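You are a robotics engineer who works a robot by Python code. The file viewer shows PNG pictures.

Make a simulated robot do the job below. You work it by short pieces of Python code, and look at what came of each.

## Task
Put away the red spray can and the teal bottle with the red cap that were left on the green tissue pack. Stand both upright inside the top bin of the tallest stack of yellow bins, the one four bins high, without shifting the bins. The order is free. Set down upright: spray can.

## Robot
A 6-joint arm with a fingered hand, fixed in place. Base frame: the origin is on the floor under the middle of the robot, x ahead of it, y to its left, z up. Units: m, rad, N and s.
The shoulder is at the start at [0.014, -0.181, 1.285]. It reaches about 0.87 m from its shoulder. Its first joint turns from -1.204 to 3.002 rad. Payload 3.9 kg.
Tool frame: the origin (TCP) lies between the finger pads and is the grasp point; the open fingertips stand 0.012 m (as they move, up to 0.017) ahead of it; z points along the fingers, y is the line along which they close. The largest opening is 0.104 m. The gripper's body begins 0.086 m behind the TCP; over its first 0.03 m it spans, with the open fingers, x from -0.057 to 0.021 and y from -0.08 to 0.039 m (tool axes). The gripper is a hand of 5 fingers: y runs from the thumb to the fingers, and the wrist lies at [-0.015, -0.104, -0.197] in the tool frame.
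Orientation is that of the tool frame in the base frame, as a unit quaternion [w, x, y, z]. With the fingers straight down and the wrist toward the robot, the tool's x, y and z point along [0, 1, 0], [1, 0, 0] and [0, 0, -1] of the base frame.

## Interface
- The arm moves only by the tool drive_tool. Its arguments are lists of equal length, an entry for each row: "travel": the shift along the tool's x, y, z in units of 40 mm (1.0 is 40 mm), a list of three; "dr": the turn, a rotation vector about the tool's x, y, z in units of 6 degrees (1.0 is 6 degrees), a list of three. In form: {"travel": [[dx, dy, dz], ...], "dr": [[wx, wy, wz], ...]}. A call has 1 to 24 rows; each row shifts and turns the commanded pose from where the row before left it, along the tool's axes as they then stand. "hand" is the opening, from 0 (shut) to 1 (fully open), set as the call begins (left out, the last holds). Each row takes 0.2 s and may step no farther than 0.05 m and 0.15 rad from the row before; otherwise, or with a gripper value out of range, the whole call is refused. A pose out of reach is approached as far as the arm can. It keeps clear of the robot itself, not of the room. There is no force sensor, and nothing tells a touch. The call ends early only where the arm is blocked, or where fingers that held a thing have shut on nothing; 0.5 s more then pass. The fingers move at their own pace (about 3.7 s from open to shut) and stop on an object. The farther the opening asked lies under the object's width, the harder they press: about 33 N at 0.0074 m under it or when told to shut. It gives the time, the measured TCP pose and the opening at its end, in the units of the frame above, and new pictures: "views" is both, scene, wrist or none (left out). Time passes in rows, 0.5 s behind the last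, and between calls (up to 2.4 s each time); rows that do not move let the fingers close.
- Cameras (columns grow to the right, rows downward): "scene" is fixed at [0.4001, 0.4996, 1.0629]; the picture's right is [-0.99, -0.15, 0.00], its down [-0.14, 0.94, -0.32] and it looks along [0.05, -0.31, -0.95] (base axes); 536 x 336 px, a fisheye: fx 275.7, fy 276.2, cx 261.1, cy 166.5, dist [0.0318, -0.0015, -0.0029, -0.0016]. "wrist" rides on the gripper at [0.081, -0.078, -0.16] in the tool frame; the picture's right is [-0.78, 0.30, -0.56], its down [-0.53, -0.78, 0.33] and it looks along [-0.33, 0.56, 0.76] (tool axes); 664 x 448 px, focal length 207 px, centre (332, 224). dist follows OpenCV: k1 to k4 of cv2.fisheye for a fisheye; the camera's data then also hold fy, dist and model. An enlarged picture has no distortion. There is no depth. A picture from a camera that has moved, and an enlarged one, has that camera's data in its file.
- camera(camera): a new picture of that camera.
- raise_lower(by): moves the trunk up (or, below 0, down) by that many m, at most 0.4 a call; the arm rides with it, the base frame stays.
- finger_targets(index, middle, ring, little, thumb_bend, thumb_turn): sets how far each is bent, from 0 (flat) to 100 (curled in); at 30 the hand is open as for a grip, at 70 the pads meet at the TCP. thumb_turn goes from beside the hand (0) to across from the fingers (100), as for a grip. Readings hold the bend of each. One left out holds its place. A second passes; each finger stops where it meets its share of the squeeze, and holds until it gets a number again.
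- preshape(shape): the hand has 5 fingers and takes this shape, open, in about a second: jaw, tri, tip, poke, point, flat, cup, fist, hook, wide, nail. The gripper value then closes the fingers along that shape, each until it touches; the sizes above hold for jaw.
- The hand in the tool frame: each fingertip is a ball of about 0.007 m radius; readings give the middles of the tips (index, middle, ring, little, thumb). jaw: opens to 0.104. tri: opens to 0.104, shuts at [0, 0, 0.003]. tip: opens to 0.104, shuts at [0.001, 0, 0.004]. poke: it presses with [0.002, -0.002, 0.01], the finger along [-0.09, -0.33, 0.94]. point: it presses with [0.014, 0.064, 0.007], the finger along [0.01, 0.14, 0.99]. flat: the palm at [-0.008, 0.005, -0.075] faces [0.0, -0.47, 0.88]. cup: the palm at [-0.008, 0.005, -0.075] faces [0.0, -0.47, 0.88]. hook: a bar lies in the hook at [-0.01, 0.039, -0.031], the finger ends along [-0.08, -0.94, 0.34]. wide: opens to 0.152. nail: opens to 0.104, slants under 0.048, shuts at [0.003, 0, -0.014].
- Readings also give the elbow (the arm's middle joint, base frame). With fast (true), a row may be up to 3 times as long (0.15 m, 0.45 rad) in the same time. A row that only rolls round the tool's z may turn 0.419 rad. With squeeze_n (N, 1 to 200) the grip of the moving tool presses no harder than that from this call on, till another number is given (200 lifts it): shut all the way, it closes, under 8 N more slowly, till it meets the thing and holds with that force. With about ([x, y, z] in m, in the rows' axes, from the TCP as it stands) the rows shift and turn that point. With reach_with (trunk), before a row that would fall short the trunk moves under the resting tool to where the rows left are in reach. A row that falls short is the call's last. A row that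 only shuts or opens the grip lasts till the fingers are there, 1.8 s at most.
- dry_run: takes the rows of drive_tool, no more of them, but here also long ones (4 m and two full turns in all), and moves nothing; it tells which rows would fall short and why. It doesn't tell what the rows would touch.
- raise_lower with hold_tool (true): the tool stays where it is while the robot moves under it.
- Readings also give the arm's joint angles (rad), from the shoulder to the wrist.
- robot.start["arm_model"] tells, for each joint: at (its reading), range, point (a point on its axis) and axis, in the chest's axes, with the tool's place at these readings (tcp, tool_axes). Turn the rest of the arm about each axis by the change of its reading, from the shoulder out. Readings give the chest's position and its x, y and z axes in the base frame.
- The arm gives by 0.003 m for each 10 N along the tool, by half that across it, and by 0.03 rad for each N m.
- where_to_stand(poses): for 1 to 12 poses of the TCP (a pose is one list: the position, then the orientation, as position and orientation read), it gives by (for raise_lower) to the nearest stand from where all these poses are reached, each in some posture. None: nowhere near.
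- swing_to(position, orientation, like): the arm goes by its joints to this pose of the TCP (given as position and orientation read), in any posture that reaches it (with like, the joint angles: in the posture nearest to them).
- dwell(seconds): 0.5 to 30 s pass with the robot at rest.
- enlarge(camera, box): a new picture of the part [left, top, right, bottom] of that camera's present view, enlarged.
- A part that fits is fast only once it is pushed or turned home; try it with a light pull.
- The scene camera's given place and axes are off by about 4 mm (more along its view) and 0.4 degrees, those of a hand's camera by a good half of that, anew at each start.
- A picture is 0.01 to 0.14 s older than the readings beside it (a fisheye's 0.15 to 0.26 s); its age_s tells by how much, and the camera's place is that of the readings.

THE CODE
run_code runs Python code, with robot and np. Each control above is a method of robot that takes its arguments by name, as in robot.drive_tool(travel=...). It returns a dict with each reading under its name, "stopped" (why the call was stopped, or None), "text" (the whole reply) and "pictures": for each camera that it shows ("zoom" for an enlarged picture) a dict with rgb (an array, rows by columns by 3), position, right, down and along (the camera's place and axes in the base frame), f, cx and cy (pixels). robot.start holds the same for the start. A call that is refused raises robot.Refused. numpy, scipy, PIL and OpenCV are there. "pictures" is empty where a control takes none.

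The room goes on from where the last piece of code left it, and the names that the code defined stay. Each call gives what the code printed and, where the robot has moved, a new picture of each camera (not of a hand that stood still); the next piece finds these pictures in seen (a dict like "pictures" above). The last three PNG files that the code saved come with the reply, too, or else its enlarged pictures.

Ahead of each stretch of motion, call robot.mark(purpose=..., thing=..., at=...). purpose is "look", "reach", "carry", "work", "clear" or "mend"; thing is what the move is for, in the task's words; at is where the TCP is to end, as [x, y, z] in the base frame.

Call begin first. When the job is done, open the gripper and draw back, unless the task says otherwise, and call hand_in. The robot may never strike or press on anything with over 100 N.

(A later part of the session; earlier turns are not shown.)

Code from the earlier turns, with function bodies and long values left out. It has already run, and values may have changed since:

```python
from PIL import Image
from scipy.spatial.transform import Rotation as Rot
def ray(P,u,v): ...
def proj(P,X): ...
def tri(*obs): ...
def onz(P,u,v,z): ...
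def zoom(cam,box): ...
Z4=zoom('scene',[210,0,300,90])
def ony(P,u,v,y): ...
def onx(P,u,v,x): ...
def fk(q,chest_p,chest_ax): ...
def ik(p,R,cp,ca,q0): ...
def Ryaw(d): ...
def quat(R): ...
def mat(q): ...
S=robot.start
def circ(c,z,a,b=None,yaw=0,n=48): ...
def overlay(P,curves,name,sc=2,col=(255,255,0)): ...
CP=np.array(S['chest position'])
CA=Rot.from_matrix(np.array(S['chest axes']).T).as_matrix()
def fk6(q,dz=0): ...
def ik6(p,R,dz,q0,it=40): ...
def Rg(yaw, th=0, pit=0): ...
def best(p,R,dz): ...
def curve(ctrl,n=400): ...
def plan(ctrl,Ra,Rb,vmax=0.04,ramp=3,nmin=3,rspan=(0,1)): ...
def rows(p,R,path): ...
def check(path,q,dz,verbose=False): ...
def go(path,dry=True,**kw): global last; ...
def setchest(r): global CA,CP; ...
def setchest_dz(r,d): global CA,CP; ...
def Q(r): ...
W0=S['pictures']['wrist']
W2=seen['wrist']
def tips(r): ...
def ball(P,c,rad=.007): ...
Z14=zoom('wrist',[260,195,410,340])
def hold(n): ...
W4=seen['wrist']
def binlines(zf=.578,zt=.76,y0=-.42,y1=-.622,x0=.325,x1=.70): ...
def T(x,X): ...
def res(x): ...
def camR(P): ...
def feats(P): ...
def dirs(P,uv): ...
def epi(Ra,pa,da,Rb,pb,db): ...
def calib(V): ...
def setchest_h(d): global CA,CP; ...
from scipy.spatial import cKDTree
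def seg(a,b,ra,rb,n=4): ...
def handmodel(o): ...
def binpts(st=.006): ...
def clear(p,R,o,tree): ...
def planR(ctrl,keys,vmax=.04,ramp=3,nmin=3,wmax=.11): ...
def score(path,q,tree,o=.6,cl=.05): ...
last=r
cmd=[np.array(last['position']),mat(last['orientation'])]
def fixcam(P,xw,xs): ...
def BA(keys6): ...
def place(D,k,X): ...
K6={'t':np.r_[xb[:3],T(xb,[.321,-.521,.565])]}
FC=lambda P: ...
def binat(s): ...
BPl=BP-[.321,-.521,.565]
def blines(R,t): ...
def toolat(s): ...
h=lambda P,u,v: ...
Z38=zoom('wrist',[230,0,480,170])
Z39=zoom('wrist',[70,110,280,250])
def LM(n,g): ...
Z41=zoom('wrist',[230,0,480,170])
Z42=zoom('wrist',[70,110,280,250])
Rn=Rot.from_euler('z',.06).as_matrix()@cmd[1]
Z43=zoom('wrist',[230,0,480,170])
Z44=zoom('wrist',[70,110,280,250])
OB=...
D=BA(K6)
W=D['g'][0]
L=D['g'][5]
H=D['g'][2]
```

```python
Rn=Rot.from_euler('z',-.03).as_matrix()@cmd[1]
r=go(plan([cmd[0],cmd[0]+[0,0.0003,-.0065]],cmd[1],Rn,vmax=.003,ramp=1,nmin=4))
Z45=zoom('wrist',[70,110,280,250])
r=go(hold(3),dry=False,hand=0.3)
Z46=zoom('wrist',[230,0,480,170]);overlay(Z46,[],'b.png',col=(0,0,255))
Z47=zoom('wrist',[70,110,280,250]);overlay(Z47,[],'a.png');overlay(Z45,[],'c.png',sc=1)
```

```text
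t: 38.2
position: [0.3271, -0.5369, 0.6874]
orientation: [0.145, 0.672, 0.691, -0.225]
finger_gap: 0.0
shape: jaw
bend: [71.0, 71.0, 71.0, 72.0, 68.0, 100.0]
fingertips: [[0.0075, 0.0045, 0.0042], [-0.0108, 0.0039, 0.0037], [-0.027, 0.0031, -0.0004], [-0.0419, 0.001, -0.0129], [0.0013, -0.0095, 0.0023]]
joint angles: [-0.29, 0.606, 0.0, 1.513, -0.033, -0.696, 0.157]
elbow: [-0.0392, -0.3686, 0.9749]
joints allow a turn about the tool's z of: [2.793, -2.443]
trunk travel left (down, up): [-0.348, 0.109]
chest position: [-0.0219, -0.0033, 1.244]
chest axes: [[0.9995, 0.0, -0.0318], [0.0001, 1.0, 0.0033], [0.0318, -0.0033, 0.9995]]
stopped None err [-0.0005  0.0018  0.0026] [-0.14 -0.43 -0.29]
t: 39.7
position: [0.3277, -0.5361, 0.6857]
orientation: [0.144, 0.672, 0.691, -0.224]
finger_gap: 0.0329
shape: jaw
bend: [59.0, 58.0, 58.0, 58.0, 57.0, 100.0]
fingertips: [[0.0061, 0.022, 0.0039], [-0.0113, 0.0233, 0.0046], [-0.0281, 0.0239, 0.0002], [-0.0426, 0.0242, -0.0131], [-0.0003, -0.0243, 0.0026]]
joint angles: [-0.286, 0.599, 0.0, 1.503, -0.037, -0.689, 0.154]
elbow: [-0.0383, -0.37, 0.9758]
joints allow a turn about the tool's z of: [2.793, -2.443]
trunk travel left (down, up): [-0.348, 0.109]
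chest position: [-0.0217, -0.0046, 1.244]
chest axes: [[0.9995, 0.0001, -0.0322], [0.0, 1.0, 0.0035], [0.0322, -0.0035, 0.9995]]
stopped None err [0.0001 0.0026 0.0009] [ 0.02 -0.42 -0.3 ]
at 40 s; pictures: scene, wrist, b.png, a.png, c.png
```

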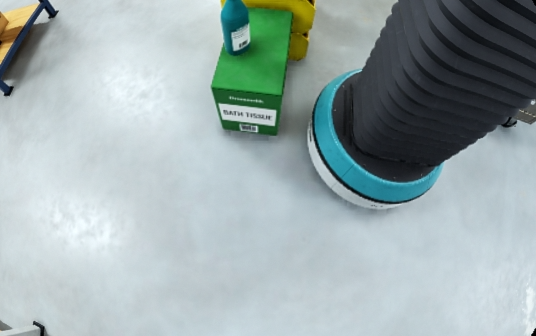

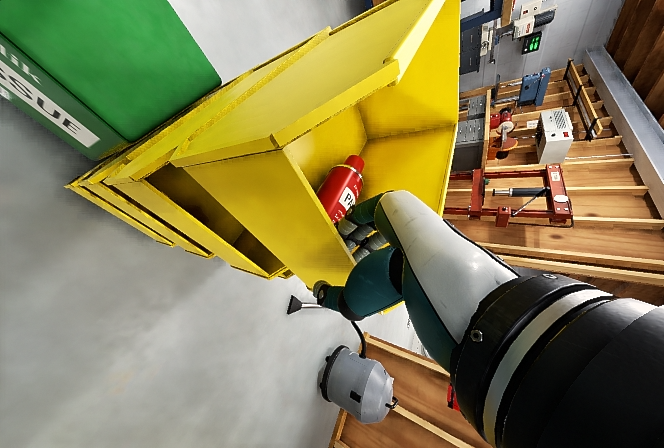

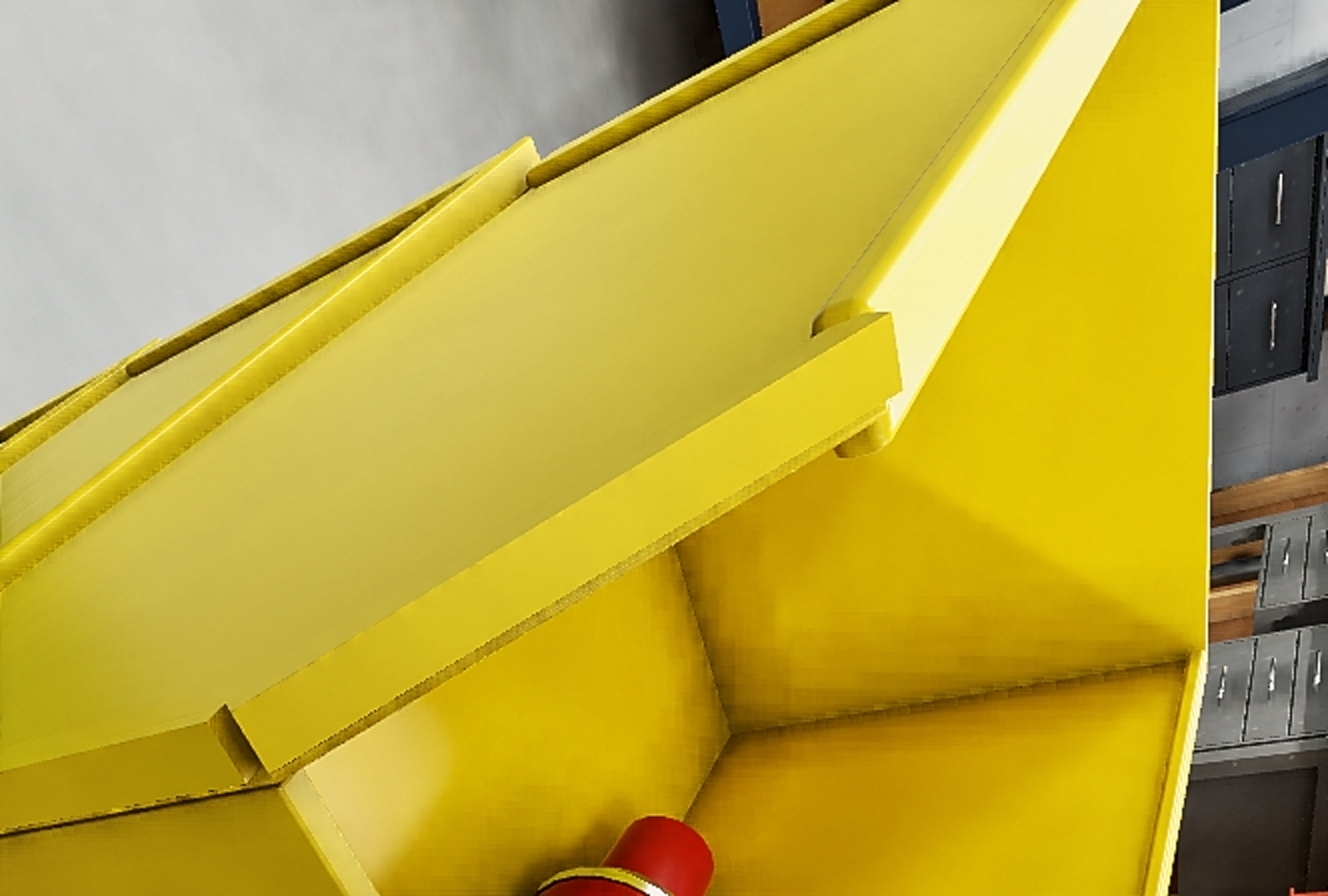

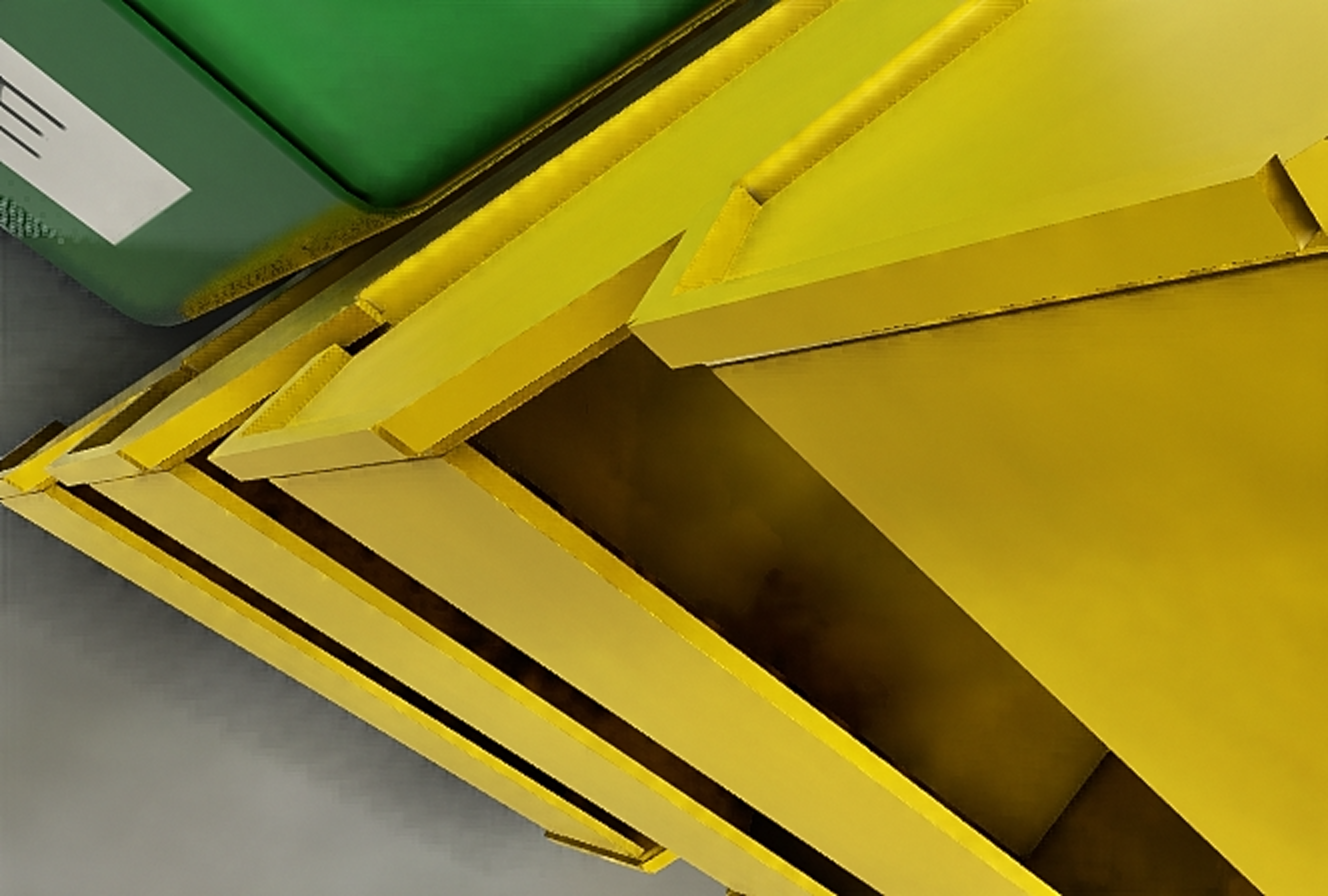

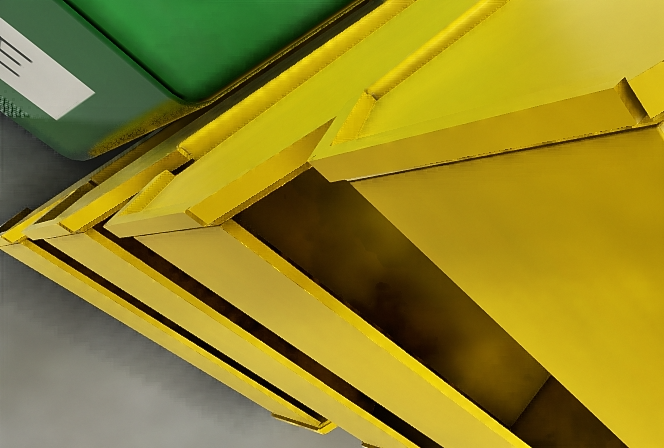

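```python
setchest(last);Wn=seen['wrist'];pt=np.array(last['position']);Rt=mat(last['orientation'])
p_,R_,J_,ps=fk6(Q(last));print('joint pts in tool',((ps-p_)@R_).round(3)[3:],'axis7',(R_.T@J_[3:,5]*4).round(3),'axis6',(R_.T@J_[3:,4]*4).round(3))
ax=np.array([0,.47,.88]);ax/=np.linalg.norm(ax);w0=np.array([-.015,-.104,-.197])
for uv in[(520,277),(560,275),(610,292),(660,306),(451,370),(460,410),(482,445),(480,245),(420,340),(400,190)]:
    o,d=ray(Wn,*uv);o=Rt.T@(o-pt);d=Rt.T@d;n=np.cross(ax,d);n/=np.linalg.norm(n)
    A=np.linalg.lstsq(np.c_[ax,-d],o-w0,rcond=None)[0]
    print(uv,'offset',round((o-w0)@n,3),'along',A.round(3))
BPw=BPl+[.3175,-.519,.5687];tree=cKDTree(BPw)
def setchest_h(d):
    global CP,CA
    Dd=[-.4,-.114,-.059,-.04,0,.07]
    x=np.interp(d,Dd,[.065,-.0045,-.0173,-.021,-.027,-.03]);t=np.interp(d,Dd,[.33,.090,.045,.033,.014,0])
    CP=np.array([x,-.005,1.285+d*1.015]);CA=Rot.from_euler('xy',[.004,t]).as_matrix()
Rx=lambda d:Rot.from_euler('x',d,degrees=True).as_matrix()
seeds=[np.array([.6,.5,1.2,.0,-1.3,1.2]),np.array([.3,0.2,1.2,.0,-.9,0]),np.array([.6,.8,1.5,.9,-1.4,-.2]),np.array([.4,.3,2.1,.3,-1.7,0]),np.array([.3,.7,1.5,1.2,-.6,0.5])]
for th in(-10,-20,-30,-40):
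    for ph in(8,14):
        R=Rx(ph)@Rg(-90,th);p=np.array([.47,-.535,.60]);o=[]
        for d in(-.11,-.16,-.2,-.25,-.3):
            setchest_h(d);b=best(p,R,0);o.append((d,round(float(b[0]),3),b[1].round(1).tolist()) if b else None)
        print(th,ph,clear(p,R,.8,tree),o)
setchest(last)
```

```text
joint pts in tool [[ 0.026 -0.311 -0.241]
 [-0.015 -0.104 -0.197]
 [-0.015 -0.071 -0.153]] axis7 [0.    0.602 0.799] axis6 [-0.988  0.123 -0.092]
(520, 277) offset -0.036 along [0.089 0.099]
(560, 275) offset -0.039 along [0.079 0.094]
(610, 292) offset -0.038 along [0.07  0.091]
(660, 306) offset -0.037 along [0.063 0.09 ]
(451, 370) offset 0.008 along [0.102 0.111]
(460, 410) offset 0.016 along [0.093 0.105]
(482, 445) offset 0.019 along [0.084 0.101]
(480, 245) offset -0.044 along [0.102 0.102]
(420, 340) offset 0.006 along [0.12  0.121]
(400, 190) offset -0.068 along [0.131 0.109]
-10 8 [0.006, 0.021] [None, (-0.16, 0.063, [0.6, 0.4, 0.8, -0.2, -1.4, 1.3]), (-0.2, 0.081, [0.6, 0.5, 1.0, -0.1, -1.6, 1.3]), (-0.25, 0.054, [0.6, 0.5, 1.3, -0.0, -1.7, 1.3]), (-0.3, 0.023, [0.6, 0.6, 1.4, 0.0, -1.9, 1.3])]
-10 14 [0.001, 0.032] [None, (-0.16, 0.055, [0.7, 0.4, 0.8, -0.1, -1.4, 1.3]), (-0.2, 0.075, [0.6, 0.5, 1.0, 0.0, -1.6, 1.2]), (-0.25, 0.051, [0.6, 0.6, 1.2, 0.1, -1.8, 1.3]), (-0.3, 0.02, [0.6, 0.7, 1.4, 0.2, -1.9, 1.3])]
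-20 8 [0.005, 0.016] [None, (-0.16, 0.021, [0.9, 0.4, 0.4, -0.3, -1.3, 1.3]), (-0.2, 0.06, [0.8, 0.4, 0.8, -0.2, -1.6, 1.2]), (-0.25, 0.048, [0.7, 0.5, 1.1, -0.2, -1.8, 1.1]), (-0.3, 0.015, [0.7, 0.5, 1.2, -0.1, -1.9, 1.1])]
-20 14 [0.0, 0.031] [None, None, (-0.2, 0.052, [0.8, 0.4, 0.7, -0.1, -1.6, 1.1]), (-0.25, 0.045, [0.8, 0.5, 1.0, -0.1, -1.8, 1.1]), (-0.3, 0.011, [0.8, 0.6, 1.2, -0.0, -2.0, 1.1])]
-30 8 [0.005, 0.006] [None, None, (-0.2, 0.011, [1.0, 0.4, 0.2, -0.4, -1.4, 1.2]), (-0.25, 0.051, [0.9, 0.4, 0.8, -0.3, -1.8, 1.0]), (-0.3, 0.015, [0.9, 0.5, 1.0, -0.3, -1.9, 1.0])]
-30 14 [-0.0, 0.027] [None, None, None, (-0.25, 0.051, [0.9, 0.4, 0.7, -0.2, -1.8, 1.0]), (-0.3, 0.012, [0.9, 0.5, 1.0, -0.2, -1.9, 0.9])]
-40 8 [0.004, -0.004] [None, None, None, (-0.25, 0.017, [1.1, 0.4, 0.3, -0.5, -1.6, 1.0]), (-0.3, 0.023, [1.0, 0.4, 0.7, -0.4, -1.9, 0.9])]
-40 14 [-0.001, 0.016] [None, None, None, None, (-0.3, 0.023, [1.0, 0.4, 0.7, -0.4, -1.9, 0.8])]
at 40 s; pictures: none, as the robot has not moved
```

```python
ax=np.array([0,.602,.799])
for uv in[(520,277),(560,275),(610,292),(660,306),(451,370),(460,410),(482,445),(480,245),(420,340)]:
    o,d=ray(FC(Wn),*uv);o=Rt.T@(o-pt);d=Rt.T@d;n=np.cross(ax,d);n/=np.linalg.norm(n)
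    A=np.linalg.lstsq(np.c_[ax,-d],o-w0,rcond=None)[0]
    print(uv,'offset',round((o-w0)@n,3),'along',A.round(3))
def armclear(q,tree):
    ps=fk6(q)[3];P=np.array([ps[4]*(1-t)+ps[2]*t for t in np.linspace(0,1,8)])
    return round(float((tree.query(P)[0]-np.linspace(.042,.06,8)).min()),3)
for th in(60,70,80):
  for x in(.50,.56,.62):
    for yaw in(-75,-60,-45):
        R=Rg(yaw,th);p=np.array([x,-.53,.683]);o=[]
        for d in(-.11,-.2,-.25):
            setchest_h(d);b=best(p,R,0);o.append((d,round(float(b[0]),3),b[1].round(1).tolist(),armclear(b[1],tree)) if b else None)
        print(th,x,yaw,clear(p,R,.8,tree),o)
setchest(last)
```

```text
(520, 277) offset -0.021 along [0.094 0.11 ]
(560, 275) offset -0.027 along [0.083 0.104]
(610, 292) offset -0.026 along [0.072 0.1  ]
(660, 306) offset -0.027 along [0.064 0.098]
(451, 370) offset 0.025 along [0.094 0.11 ]
(460, 410) offset 0.032 along [0.083 0.103]
(482, 445) offset 0.034 along [0.074 0.099]
(480, 245) offset -0.028 along [0.112 0.118]
(420, 340) offset 0.026 along [0.111 0.118]
60 0.5 -75 [0.011, -0.0] [None, (-0.2, 0.022, [-0.2, 0.8, 1.5, -0.7, -0.3, 2.9], 0.013), None]
60 0.5 -60 [-0.0, -0.001] [(-0.11, 0.012, [0.0, 0.7, 1.2, 1.2, -0.1, 0.8], 0.016), None, None]
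60 0.5 -45 [-0.005, -0.003] [(-0.11, 0.037, [0.2, 0.8, 0.8, 2.2, -0.6, -0.4], 0.013), (-0.2, 0.024, [-0.1, 1.1, 1.4, 2.4, -0.3, -0.1], 0.013), None]
60 0.56 -75 [0.011, 0.015] [None, (-0.2, 0.038, [0.1, 0.7, 1.4, -0.3, -0.3, 2.3], 0.013), (-0.25, 0.054, [0.0, 0.8, 1.6, -0.2, -0.5, 2.4], 0.01)]
60 0.56 -60 [-0.0, 0.013] [(-0.11, 0.015, [0.3, 0.6, 1.0, 1.4, -0.2, 0.4], 0.019), (-0.2, 0.031, [0.1, 0.8, 1.4, 0.5, -0.2, 1.5], 0.016), (-0.25, 0.031, [0.0, 0.9, 1.5, 0.3, -0.2, 1.9], 0.014)]
60 0.56 -45 [-0.005, -0.004] [None, (-0.2, 0.032, [0.2, 0.9, 1.2, 1.8, -0.4, 0.3], -0.004), (-0.25, 0.023, [0.1, 1.1, 1.5, 1.7, -0.3, 0.6], -0.004)]
60 0.62 -75 [0.011, 0.015] [None, (-0.2, 0.04, [0.3, 0.5, 1.2, -0.2, -0.3, 2.0], -0.01), (-0.25, 0.063, [0.3, 0.6, 1.4, -0.1, -0.5, 2.0], -0.009)]
60 0.62 -60 [-0.0, 0.013] [None, (-0.2, 0.036, [0.4, 0.7, 1.2, 0.7, -0.3, 1.1], 0.022), (-0.25, 0.046, [0.3, 0.8, 1.4, 0.6, -0.4, 1.4], 0.01)]
60 0.62 -45 [-0.005, -0.005] [None, (-0.2, 0.036, [0.5, 0.8, 1.0, 1.6, -0.6, 0.2], -0.004), (-0.25, 0.041, [0.4, 0.9, 1.2, 1.5, -0.5, 0.5], -0.004)]
70 0.5 -75 [0.012, -0.029] [None, None, None]
70 0.5 -60 [0.002, -0.028] [(-0.11, 0.005, [0.1, 0.8, 0.9, 2.8, -0.4, -0.7], 0.0), None, None]
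70 0.5 -45 [-0.003, -0.027] [None, (-0.2, 0.013, [0.0, 1.1, 1.1, 2.8, -0.5, -0.4], -0.007), None]
70 0.56 -75 [0.012, -0.008] [None, None, None]
70 0.56 -60 [0.002, -0.012] [(-0.11, 0.023, [0.4, 0.7, 0.6, 2.5, -0.5, -0.7], -0.013), (-0.2, 0.012, [0.1, 0.8, 1.3, 0.9, -0.0, 1.2], -0.013), None]
70 0.56 -45 [-0.003, -0.014] [None, (-0.2, 0.046, [0.3, 0.9, 1.0, 2.3, -0.5, -0.2], -0.014), (-0.25, 0.038, [0.1, 1.1, 1.3, 2.4, -0.4, -0.0], -0.014)]
70 0.62 -75 [0.012, 0.018] [None, None, (-0.25, 0.021, [0.3, 0.6, 1.2, -0.5, -0.2, 2.6], -0.021)]
70 0.62 -60 [0.002, 0.014] [None, (-0.2, 0.018, [0.4, 0.7, 1.2, 1.3, -0.2, 0.7], -0.001), (-0.25, 0.026, [0.3, 0.7, 1.3, 0.8, -0.2, 1.3], -0.015)]
70 0.62 -45 [-0.003, -0.014] [None, (-0.2, 0.026, [0.6, 0.8, 0.7, 2.1, -0.7, -0.2], -0.014), (-0.25, 0.039, [0.5, 0.9, 1.1, 1.9, -0.5, 0.2], -0.014)]
80 0.5 -75 [0.013, -0.033] [None, None, None]
80 0.5 -60 [0.004, -0.03] [None, None, None]
80 0.5 -45 [0.001, -0.035] [None, None, None]
80 0.56 -75 [0.013, -0.019] [None, None, None]
80 0.56 -60 [0.004, -0.025] [None, None, None]
80 0.56 -45 [0.001, -0.018] [None, (-0.2, 0.039, [0.4, 0.8, 0.7, 2.6, -0.8, -0.4], -0.035), (-0.25, 0.025, [0.2, 1.0, 1.1, 2.7, -0.6, -0.3], -0.034)]
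80 0.62 -75 [0.013, 0.019] [None, None, None]
80 0.62 -60 [0.004, 0.016] [None, (-0.2, 0.032, [0.5, 0.8, 0.9, 2.6, -0.4, -0.4], -0.018), (-0.25, 0.004, [0.3, 0.8, 1.3, 1.8, -0.1, 0.5], -0.033)]
80 0.62 -45 [0.001, -0.018] [None, None, (-0.25, 0.042, [0.5, 0.9, 0.9, 2.3, -0.6, -0.2], -0.019)]
at 40 s; pictures: none, as the robot has not moved
```

```python
Z48=zoom('wrist',[290,125,410,235])
def ring(c,a,rad,n=48):
    a=np.array(a,float)/np.linalg.norm(a);u=np.cross(a,[.1,.9,.3]);u/=np.linalg.norm(u);v=np.cross(a,u);t=np.linspace(0,2*np.pi,n)[:,None]
    return np.array(c)+rad*(np.cos(t)*u+np.sin(t)*v)
def canlines(b,a):
    a=np.array(a,float)/np.linalg.norm(a);b=np.array(b)
    return [ring(b+a*s,a,r_) for s,r_ in((0,.032),(.145,.032),(.162,.0185),(.198,.017))]
overlay(FC(Z48),canlines([.359,-.587,.604],[1,-.012,0])+blines(Rot.from_euler('z',-.012).as_matrix(),np.array([.3175,-.5165,.5687])),'a.png',col=(0,0,255))
overlay(FC(Z14),canlines([.447,-.047,.319],[0,0,1]),'b.png',sc=1,col=(0,255,255))
overlay(FC(Z4),canlines([.447,-.047,.319],[0,0,1]),'c.png',sc=1,col=(0,255,255))
```

```text
at 40 s; pictures: a.png, b.png, c.png
```

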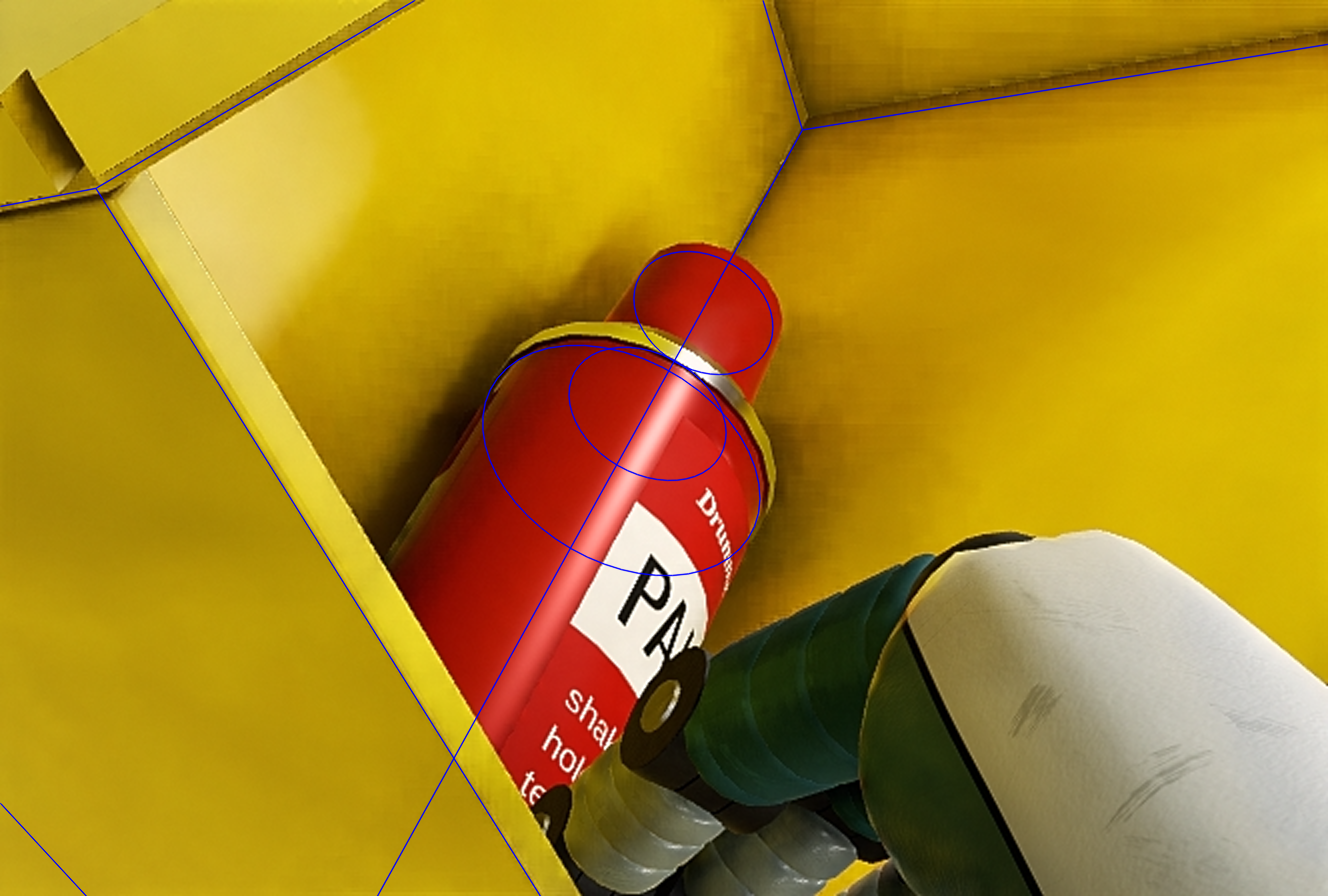

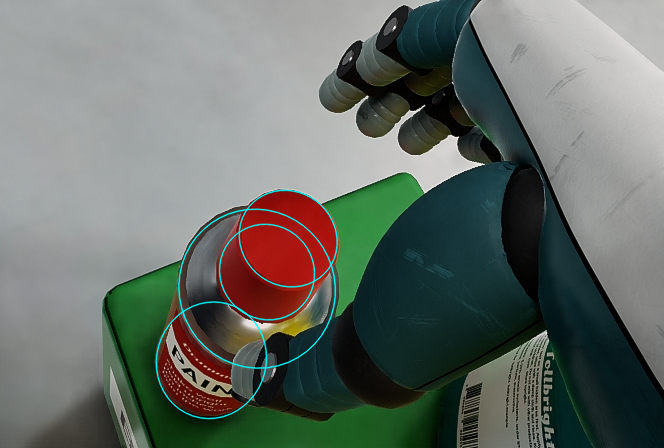

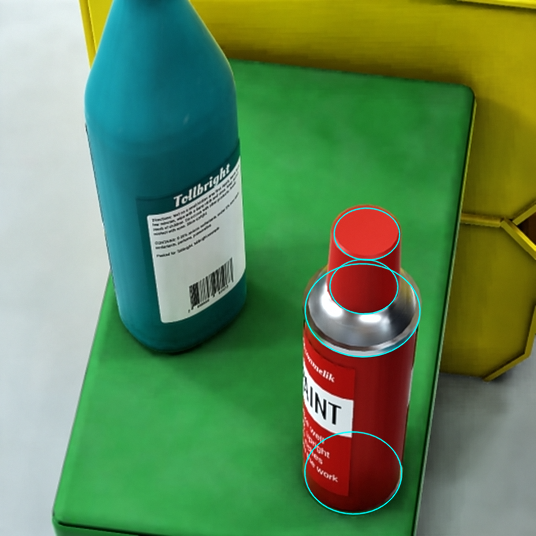

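```python
def handmodel(o):
    F=[];Bd=[]
    for xt,xk,zt in((.006,.012,.004),(-.011,-.008,.004),(-.028,-.028,0),(-.043,-.047,-.015)):
        k=(xk,.022,-.080);p=(xk,.038+.017*o,-.040-.006*o+min(zt,0)*.4);d=((xt+xk)/2,.024+.04*o,zt-.014-.005*o);t=(xt,.007+.052*o,zt)
        F+=seg(k,p,.012,.011)+seg(p,d,.011,.009,3)+seg(d,t,.009,.007,3)
        Bd+=seg(k,(-.017+(xk+.017)*.4,-.035,-.108),.014,.026,5)
    F+=seg((0,-.03-.005*o,-.08),(0,-.025-.033*o,-.025),.02,.011)+seg((0,-.025-.033*o,-.025),(0,-.008-.052*o,.003),.011,.007,3)
    Bd+=seg((-.015,-.052,-.128),(-.015,-.104,-.197),.033,.042,5)+[np.array([.081,-.078,-.16,.03])]
    return np.array(F),np.array(Bd)
setchest(last)
Rq=Rx(6)@Rg(-85,-15)
pA=planR([cmd[0],cmd[0]+[0,0,.10],[.38,-.53,.87],[.46,-.525,.88]],[cmd[1],Rg(-10,-32,-7),Rg(-55,-28,-7),Rq])
q,s=check(pA,Q(last),0,True);print(s);print([clear(p,R,.3,tree) for p,R in pA])
for d in(-.1,-.16,-.22):
    setchest_h(d);q,n,sv,sg=ik6(np.array([.46,-.525,.88+d+.04]),Rq,0,q);print(d,q.round(2),n,sv,armclear(q,tree),fk6(q)[3][2].round(2))
q,n,sv,sg=ik6(np.array([.53,-.546,.625]),Rq,0,q);print(q.round(2),n,sv,armclear(q,tree),clear(np.array([.53,-.546,.625]),Rq,.3,tree))
setchest(last)
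print(robot.dry_run(**rows(*cmd,pA))['text'])
print(robot.where_to_stand(poses=[[.53,-.546,.625]+quat(Rq),[.47,-.53,.60]+quat(Rx(11)@Rg(-90,-30)),[.61,-.51,.683]+quat(Rg(-65,60)),[.53,-.52,.72]+quat(Rg(-80,15))])['text'])
```

```text
[ 0.328 -0.539  0.692] [-0.29  0.62  1.51 -0.01 -0.71  0.16] 0.0001 0.087 -1.0 [-0.04 -0.37  0.98]
[ 0.328 -0.539  0.71 ] [-0.31  0.65  1.58 -0.02 -0.78  0.22] 0.0 0.093 -1.0 [-0.04 -0.38  0.99]
[ 0.33  -0.538  0.738] [-0.32  0.69  1.67 -0.01 -0.9   0.3 ] 0.0 0.096 -1.0 [-0.04 -0.39  0.99]
[ 0.334 -0.538  0.77 ] [-0.3   0.73  1.75  0.   -1.06  0.39] 0.0 0.085 -1.0 [-0.03 -0.4   1.  ]
[ 0.34  -0.537  0.794] [-0.24  0.74  1.79  0.01 -1.21  0.44] 0.0 0.079 -1.0 [-0.02 -0.4   1.  ]
[ 0.346 -0.536  0.811] [-0.17  0.72  1.79  0.   -1.33  0.48] 0.0 0.077 -1.0 [-0.   -0.4   0.99]
[ 0.353 -0.535  0.825] [-0.09  0.69  1.78 -0.01 -1.45  0.5 ] 0.0 0.078 -1.0 [ 0.02 -0.39  0.99]
[ 0.36  -0.533  0.836] [-0.    0.65  1.74 -0.04 -1.54  0.53] 0.0 0.081 -1.0 [ 0.04 -0.38  0.98]
[ 0.369 -0.532  0.845] [ 0.08  0.62  1.7  -0.07 -1.62  0.57] 0.0 0.085 -1.0 [ 0.06 -0.37  0.98]
[ 0.379 -0.531  0.853] [ 0.16  0.59  1.64 -0.1  -1.68  0.61] 0.0 0.088 -1.0 [ 0.08 -0.36  0.97]
[ 0.39 -0.53  0.86] [ 0.24  0.56  1.58 -0.13 -1.72  0.66] 0.0 0.091 -1.0 [ 0.11 -0.36  0.98]
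[ 0.402 -0.529  0.866] [ 0.31  0.54  1.51 -0.15 -1.76  0.72] 0.0 0.094 -1.0 [ 0.13 -0.35  0.98]
[ 0.414 -0.528  0.87 ] [ 0.39  0.51  1.44 -0.18 -1.78  0.79] 0.0 0.095 -1.0 [ 0.15 -0.34  0.98]
[ 0.427 -0.527  0.874] [ 0.46  0.49  1.37 -0.19 -1.8   0.87] 0.0 0.095 -1.0 [ 0.17 -0.34  0.99]
[ 0.441 -0.526  0.877] [ 0.52  0.48  1.29 -0.21 -1.81  0.95] 0.0 0.093 -1.0 [ 0.18 -0.33  1.  ]
[ 0.451 -0.526  0.879] [ 0.57  0.46  1.23 -0.22 -1.81  1.01] 0.0 0.091 -1.0 [ 0.2  -0.33  1.01]
[ 0.457 -0.525  0.88 ] [ 0.6   0.46  1.19 -0.22 -1.81  1.05] 0.0002 0.089 -1.0 [ 0.21 -0.33  1.01]
[ 0.46  -0.525  0.88 ] [ 0.62  0.45  1.17 -0.22 -1.81  1.07] 0.0 0.088 -1.0 [ 0.21 -0.33  1.01]
n 18 err 0.0002 sv 0.077 marg 0.20 dq 0.16
[[0.01, 0.033], [0.009, 0.05], [0.019, 0.067], [0.047, 0.088], [0.062, 0.107], [0.074, 0.124], [0.083, 0.138], [0.091, 0.151], [0.098, 0.162], [0.104, 0.169], [0.11, 0.174], [0.114, 0.177], [0.118, 0.181], [0.121, 0.184], [0.123, 0.186], [0.125, 0.187], [0.126, 0.188], [0.126, 0.189]]
-0.1 [ 0.61  0.48  1.26 -0.19 -1.85  1.08] 2.789998763824159e-06 0.09086227004690743 0.17 [ 0.21 -0.33  0.94]
-0.16 [ 0.61  0.51  1.34 -0.15 -1.89  1.09] 2.602079600228349e-06 0.09105345361659363 0.107 [ 0.21 -0.34  0.87]
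-0.22 [ 0.6   0.54  1.42 -0.11 -1.92  1.1 ] 2.1350411763158503e-06 0.08895008769342029 0.047 [ 0.21 -0.35  0.81]
[ 0.91  0.41  0.72 -0.29 -1.49  1.13] 7.153321889927334e-07 0.05525276768623377 0.027 [0.011, 0.024]
every row is in reach
fingertips at the last pose, as now bent (base frame): [[0.466, -0.543, 0.874], [0.45, -0.546, 0.878], [0.434, -0.549, 0.886], [0.423, -0.553, 0.902], [0.456, -0.499, 0.881]]
by: -0.2
at 40 s; pictures: scene, wrist
```

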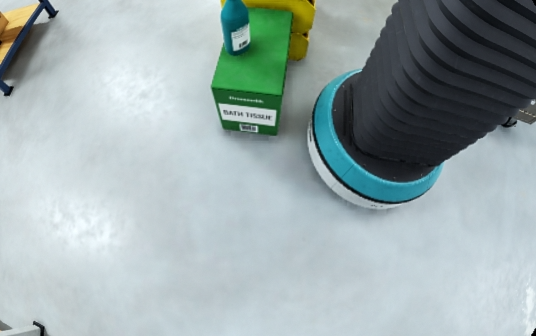

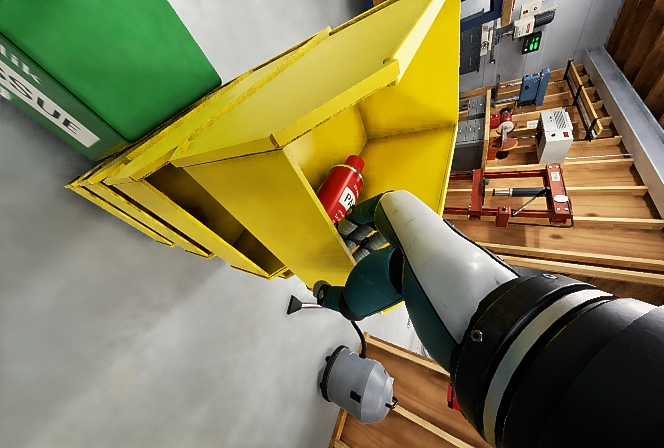

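```python
CAMp=np.array([.081,-.078,-.16]);CAMR=Rt.T@camR(Wn)
def vcam(p,R):
    C=R@CAMR;return dict(position=p+R@CAMp,right=C[:,0],down=C[:,1],along=C[:,2],f=207.3,cx=332,cy=224)
for q5 in(-1.8,-1.98):
  for q7 in(.5,1.0,1.3,1.6,2.0,2.4,-1,-1.5,-2):
    p,R,J,ps=fk6(np.array([.6,.5,1.4,-.1,q5,q7]));P=vcam(p,R)
    X=np.array([ps[4]*.5+ps[2]*.5,ps[2],ps[2]*.5+ps[1]*.5])
    print(q5,q7,[(uv.round().tolist() if (x-P['position'])@P['along']>0 else None) for x,uv in zip(X,proj(P,X))])
```

```text
-1.8 0.5 [[611.0, 1879.0], [266.0, 1381.0], None]
-1.8 1.0 [[811.0, 1131.0], [586.0, 916.0], None]
-1.8 1.3 [[897.0, 929.0], [695.0, 762.0], [7086.0, 8745.0]]
-1.8 1.6 [[983.0, 779.0], [787.0, 636.0], [5121.0, 4030.0]]
-1.8 2.0 [[1120.0, 609.0], [908.0, 477.0], [10700.0, 4208.0]]
-1.8 2.4 [[1323.0, 428.0], [1053.0, 291.0], None]
-1.8 -1 [None, None, None]
-1.8 -1.5 [None, None, None]
-1.8 -2 [None, None, None]
-1.98 0.5 [[448.0, 1021.0], [271.0, 829.0], [418.0, 9883.0]]
-1.98 1.0 [[623.0, 794.0], [481.0, 671.0], [990.0, 1714.0]]
-1.98 1.3 [[700.0, 693.0], [567.0, 588.0], [1108.0, 1228.0]]
-1.98 1.6 [[769.0, 601.0], [639.0, 507.0], [1247.0, 950.0]]
-1.98 2.0 [[859.0, 481.0], [721.0, 393.0], [1538.0, 662.0]]
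-1.98 2.4 [[958.0, 349.0], [797.0, 260.0], [2262.0, 277.0]]
-1.98 -1 [None, None, None]
-1.98 -1.5 [None, None, None]
-1.98 -2 [None, None, None]
at 40 s; pictures: none, as the robot has not moved
```

```python
Sc=FC(S['pictures']['scene'])
for uv in[(397,3),(378,42),(358,82),(533,101),(490,130),(445,161)]:
    o,d=ray(Sc,*uv);n=np.array([-d[1],d[0]]);n/=np.linalg.norm(n);t=-(o[:2]@d[:2])/(d[:2]@d[:2]);print(uv,'normal',n.round(2),'support',round(o[:2]@n,3),'z',round(o[2]+t*d[2],2))
for uv in[(357,85),(355,147),(385,160),(430,166)]:print(onz(Sc,*uv,.25))
for P,uvs in((W0,[(3,287),(60,300),(10,445),(60,400)]),(W2,[(3,303),(60,305)]),(W4,[(3,270),(50,290),(3,445),(60,395)])):
  for uv in uvs:
    o,d=ray(FC(P),*uv);n=np.array([-d[1],d[0]]);n/=np.linalg.norm(n);t=-(o[:2]@d[:2])/(d[:2]@d[:2]);print(uv,'normal',n.round(2),'support',round(o[:2]@n,3),'z',round(o[2]+t*d[2],2))
Z49=zoom('scene',[300,0,536,220])
```

```text
(397, 3) normal [ 0.92 -0.39] support 0.175 z 0.68
(378, 42) normal [ 0.92 -0.39] support 0.175 z 0.54
(358, 82) normal [ 0.92 -0.39] support 0.174 z 0.34
(533, 101) normal [ 0.53 -0.85] support -0.213 z 0.75
(490, 130) normal [ 0.53 -0.85] support -0.211 z 0.6
(445, 161) normal [ 0.52 -0.85] support -0.217 z 0.39
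[ 0.1346 -0.1252  0.25  ]
[0.1423 0.127  0.25  ]
[0.0337 0.1564 0.25  ]
[-0.1471  0.151   0.25  ]
(3, 287) normal [-0.98 -0.19] support -0.159 z 0.38
(60, 300) normal [-0.97 -0.23] support -0.15 z 0.12
(10, 445) normal [-0.39 -0.92] support 0.145 z 0.31
(60, 400) normal [-0.44 -0.9 ] support 0.13 z 0.06
(3, 303) normal [-0.7  -0.72] support -0.186 z 0.46
(60, 305) normal [-0.73 -0.69] support -0.2 z 0.4
(3, 270) normal [-0.95 -0.32] support -0.19 z 0.55
(50, 290) normal [-0.94 -0.33] support -0.183 z 0.41
(3, 445) normal [-0.62 -0.78] support 0.169 z 0.24
(60, 395) normal [-0.73 -0.69] support 0.081 z 0.07
at 40 s; pictures: 126_zoom.png
```

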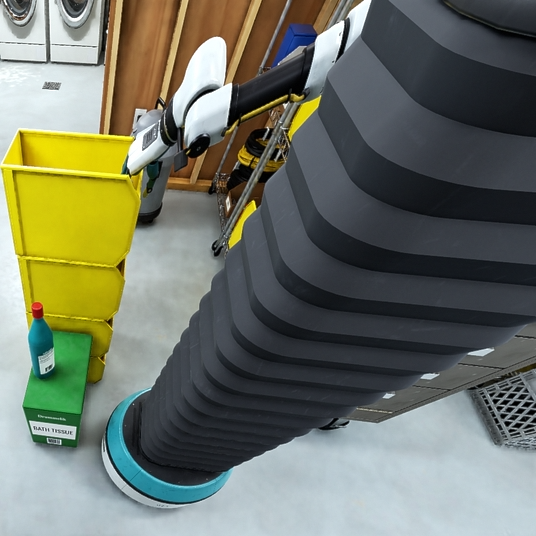

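```python
setchest(last);p_,R_,J_,ps=fk6(Q(last));P=FC(Z49);print(P['f'],ps.round(3))
cur=[ball(P,ps[4],.045),ball(P,ps[5],.033),ball(P,ps[4]*.5+ps[2]*.5,.045),ball(P,ps[2],.055),ball(P,p_+R_@CAMp,.03),np.array([ps[2],ps[4],ps[5],p_])]
overlay(P,cur,'a.png',sc=5,col=(255,0,0));Image.open('a.png').crop((550,0,1900,950)).save('a.png')
overlay(P,[],'b.png',sc=5,col=(255,0,0));Image.open('b.png').crop((550,0,1900,950)).save('b.png')
```

```text
220.1 [[ 0.019 -0.112  1.244]
 [ 0.019 -0.181  1.244]
 [-0.038 -0.368  0.975]
 [ 0.043 -0.388  0.917]
 [ 0.246 -0.446  0.876]
 [ 0.274 -0.468  0.835]]
at 40 s; pictures: a.png, b.png
```

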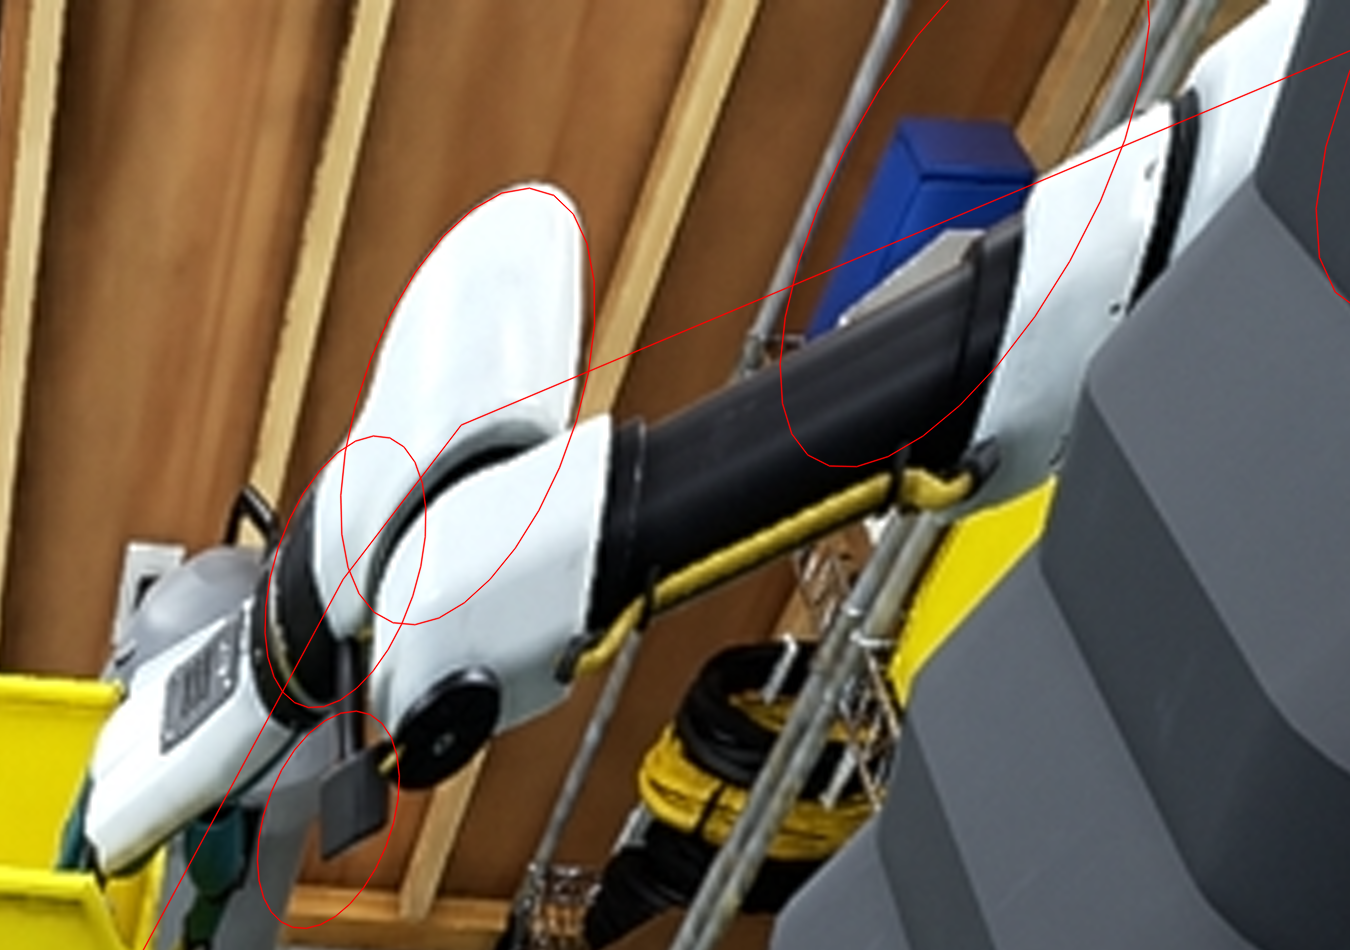

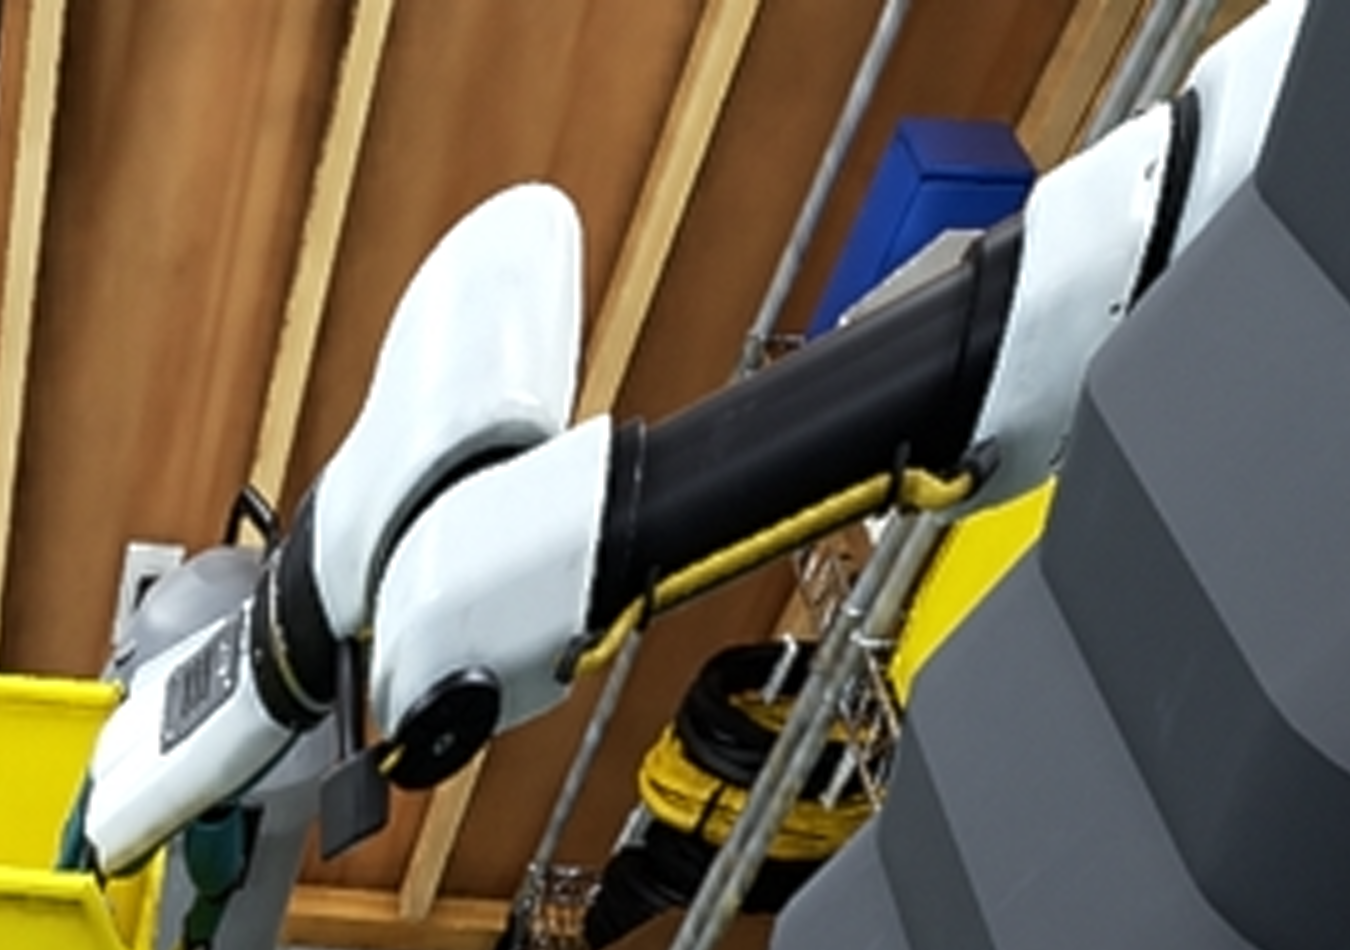

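```python
a6=J_[3:,4]*4;a5=J_[3:,3]*4;print(a6.round(2),a5.round(2))
px=lambda X:(proj(P,X)[0]*5-[550,0]).round()
for s in(-.12,-.1,-.08,-.06,-.04,-.02,0,.02,.04):print(s,px(ps[4]+s*a6),px(ps[4]+s*a6-.06*a5),px(ps[4]+s*a6-.15*a5),px(ps[4]+s*a6-.2*a5))
cur=[ball(P,ps[4]-.055*a6,.036),ball(P,ps[4]-.05*a6-.07*a5,.025),ball(P,ps[4]-.04*a6-.13*a5,.025),ball(P,ps[4]-.015*a6-.19*a5,.04),ball(P,ps[4]+.01*a6,.036),ring(ps[4]-.09*a6,a6,.02)]
overlay(P,cur,'a.png',sc=5,col=(255,0,0));Image.open('a.png').crop((550,0,1900,950)).save('a.png')
```

```text
[ 0.19 -0.8   0.56] [ 0.93 -0.04 -0.37]
-0.12 [433. 811.] [595. 739.] [871. 616.] [1046.  538.]
-0.1 [437. 750.] [601. 674.] [882. 544.] [1060.  462.]
-0.08 [441. 688.] [608. 608.] [893. 470.] [1074.  383.]
-0.06 [446. 625.] [615. 540.] [905. 394.] [1088.  302.]
-0.04 [451. 559.] [622. 470.] [916. 317.] [1103.  219.]
-0.02 [456. 493.] [629. 399.] [928. 237.] [1118.  134.]
0 [461. 425.] [637. 326.] [940. 155.] [1134.   46.]
0.02 [466. 355.] [644. 251.] [953.  71.] [1150.  -44.]
0.04 [471. 283.] [652. 173.] [966. -16.] [1167. -138.]
at 40 s; pictures: a.png
```

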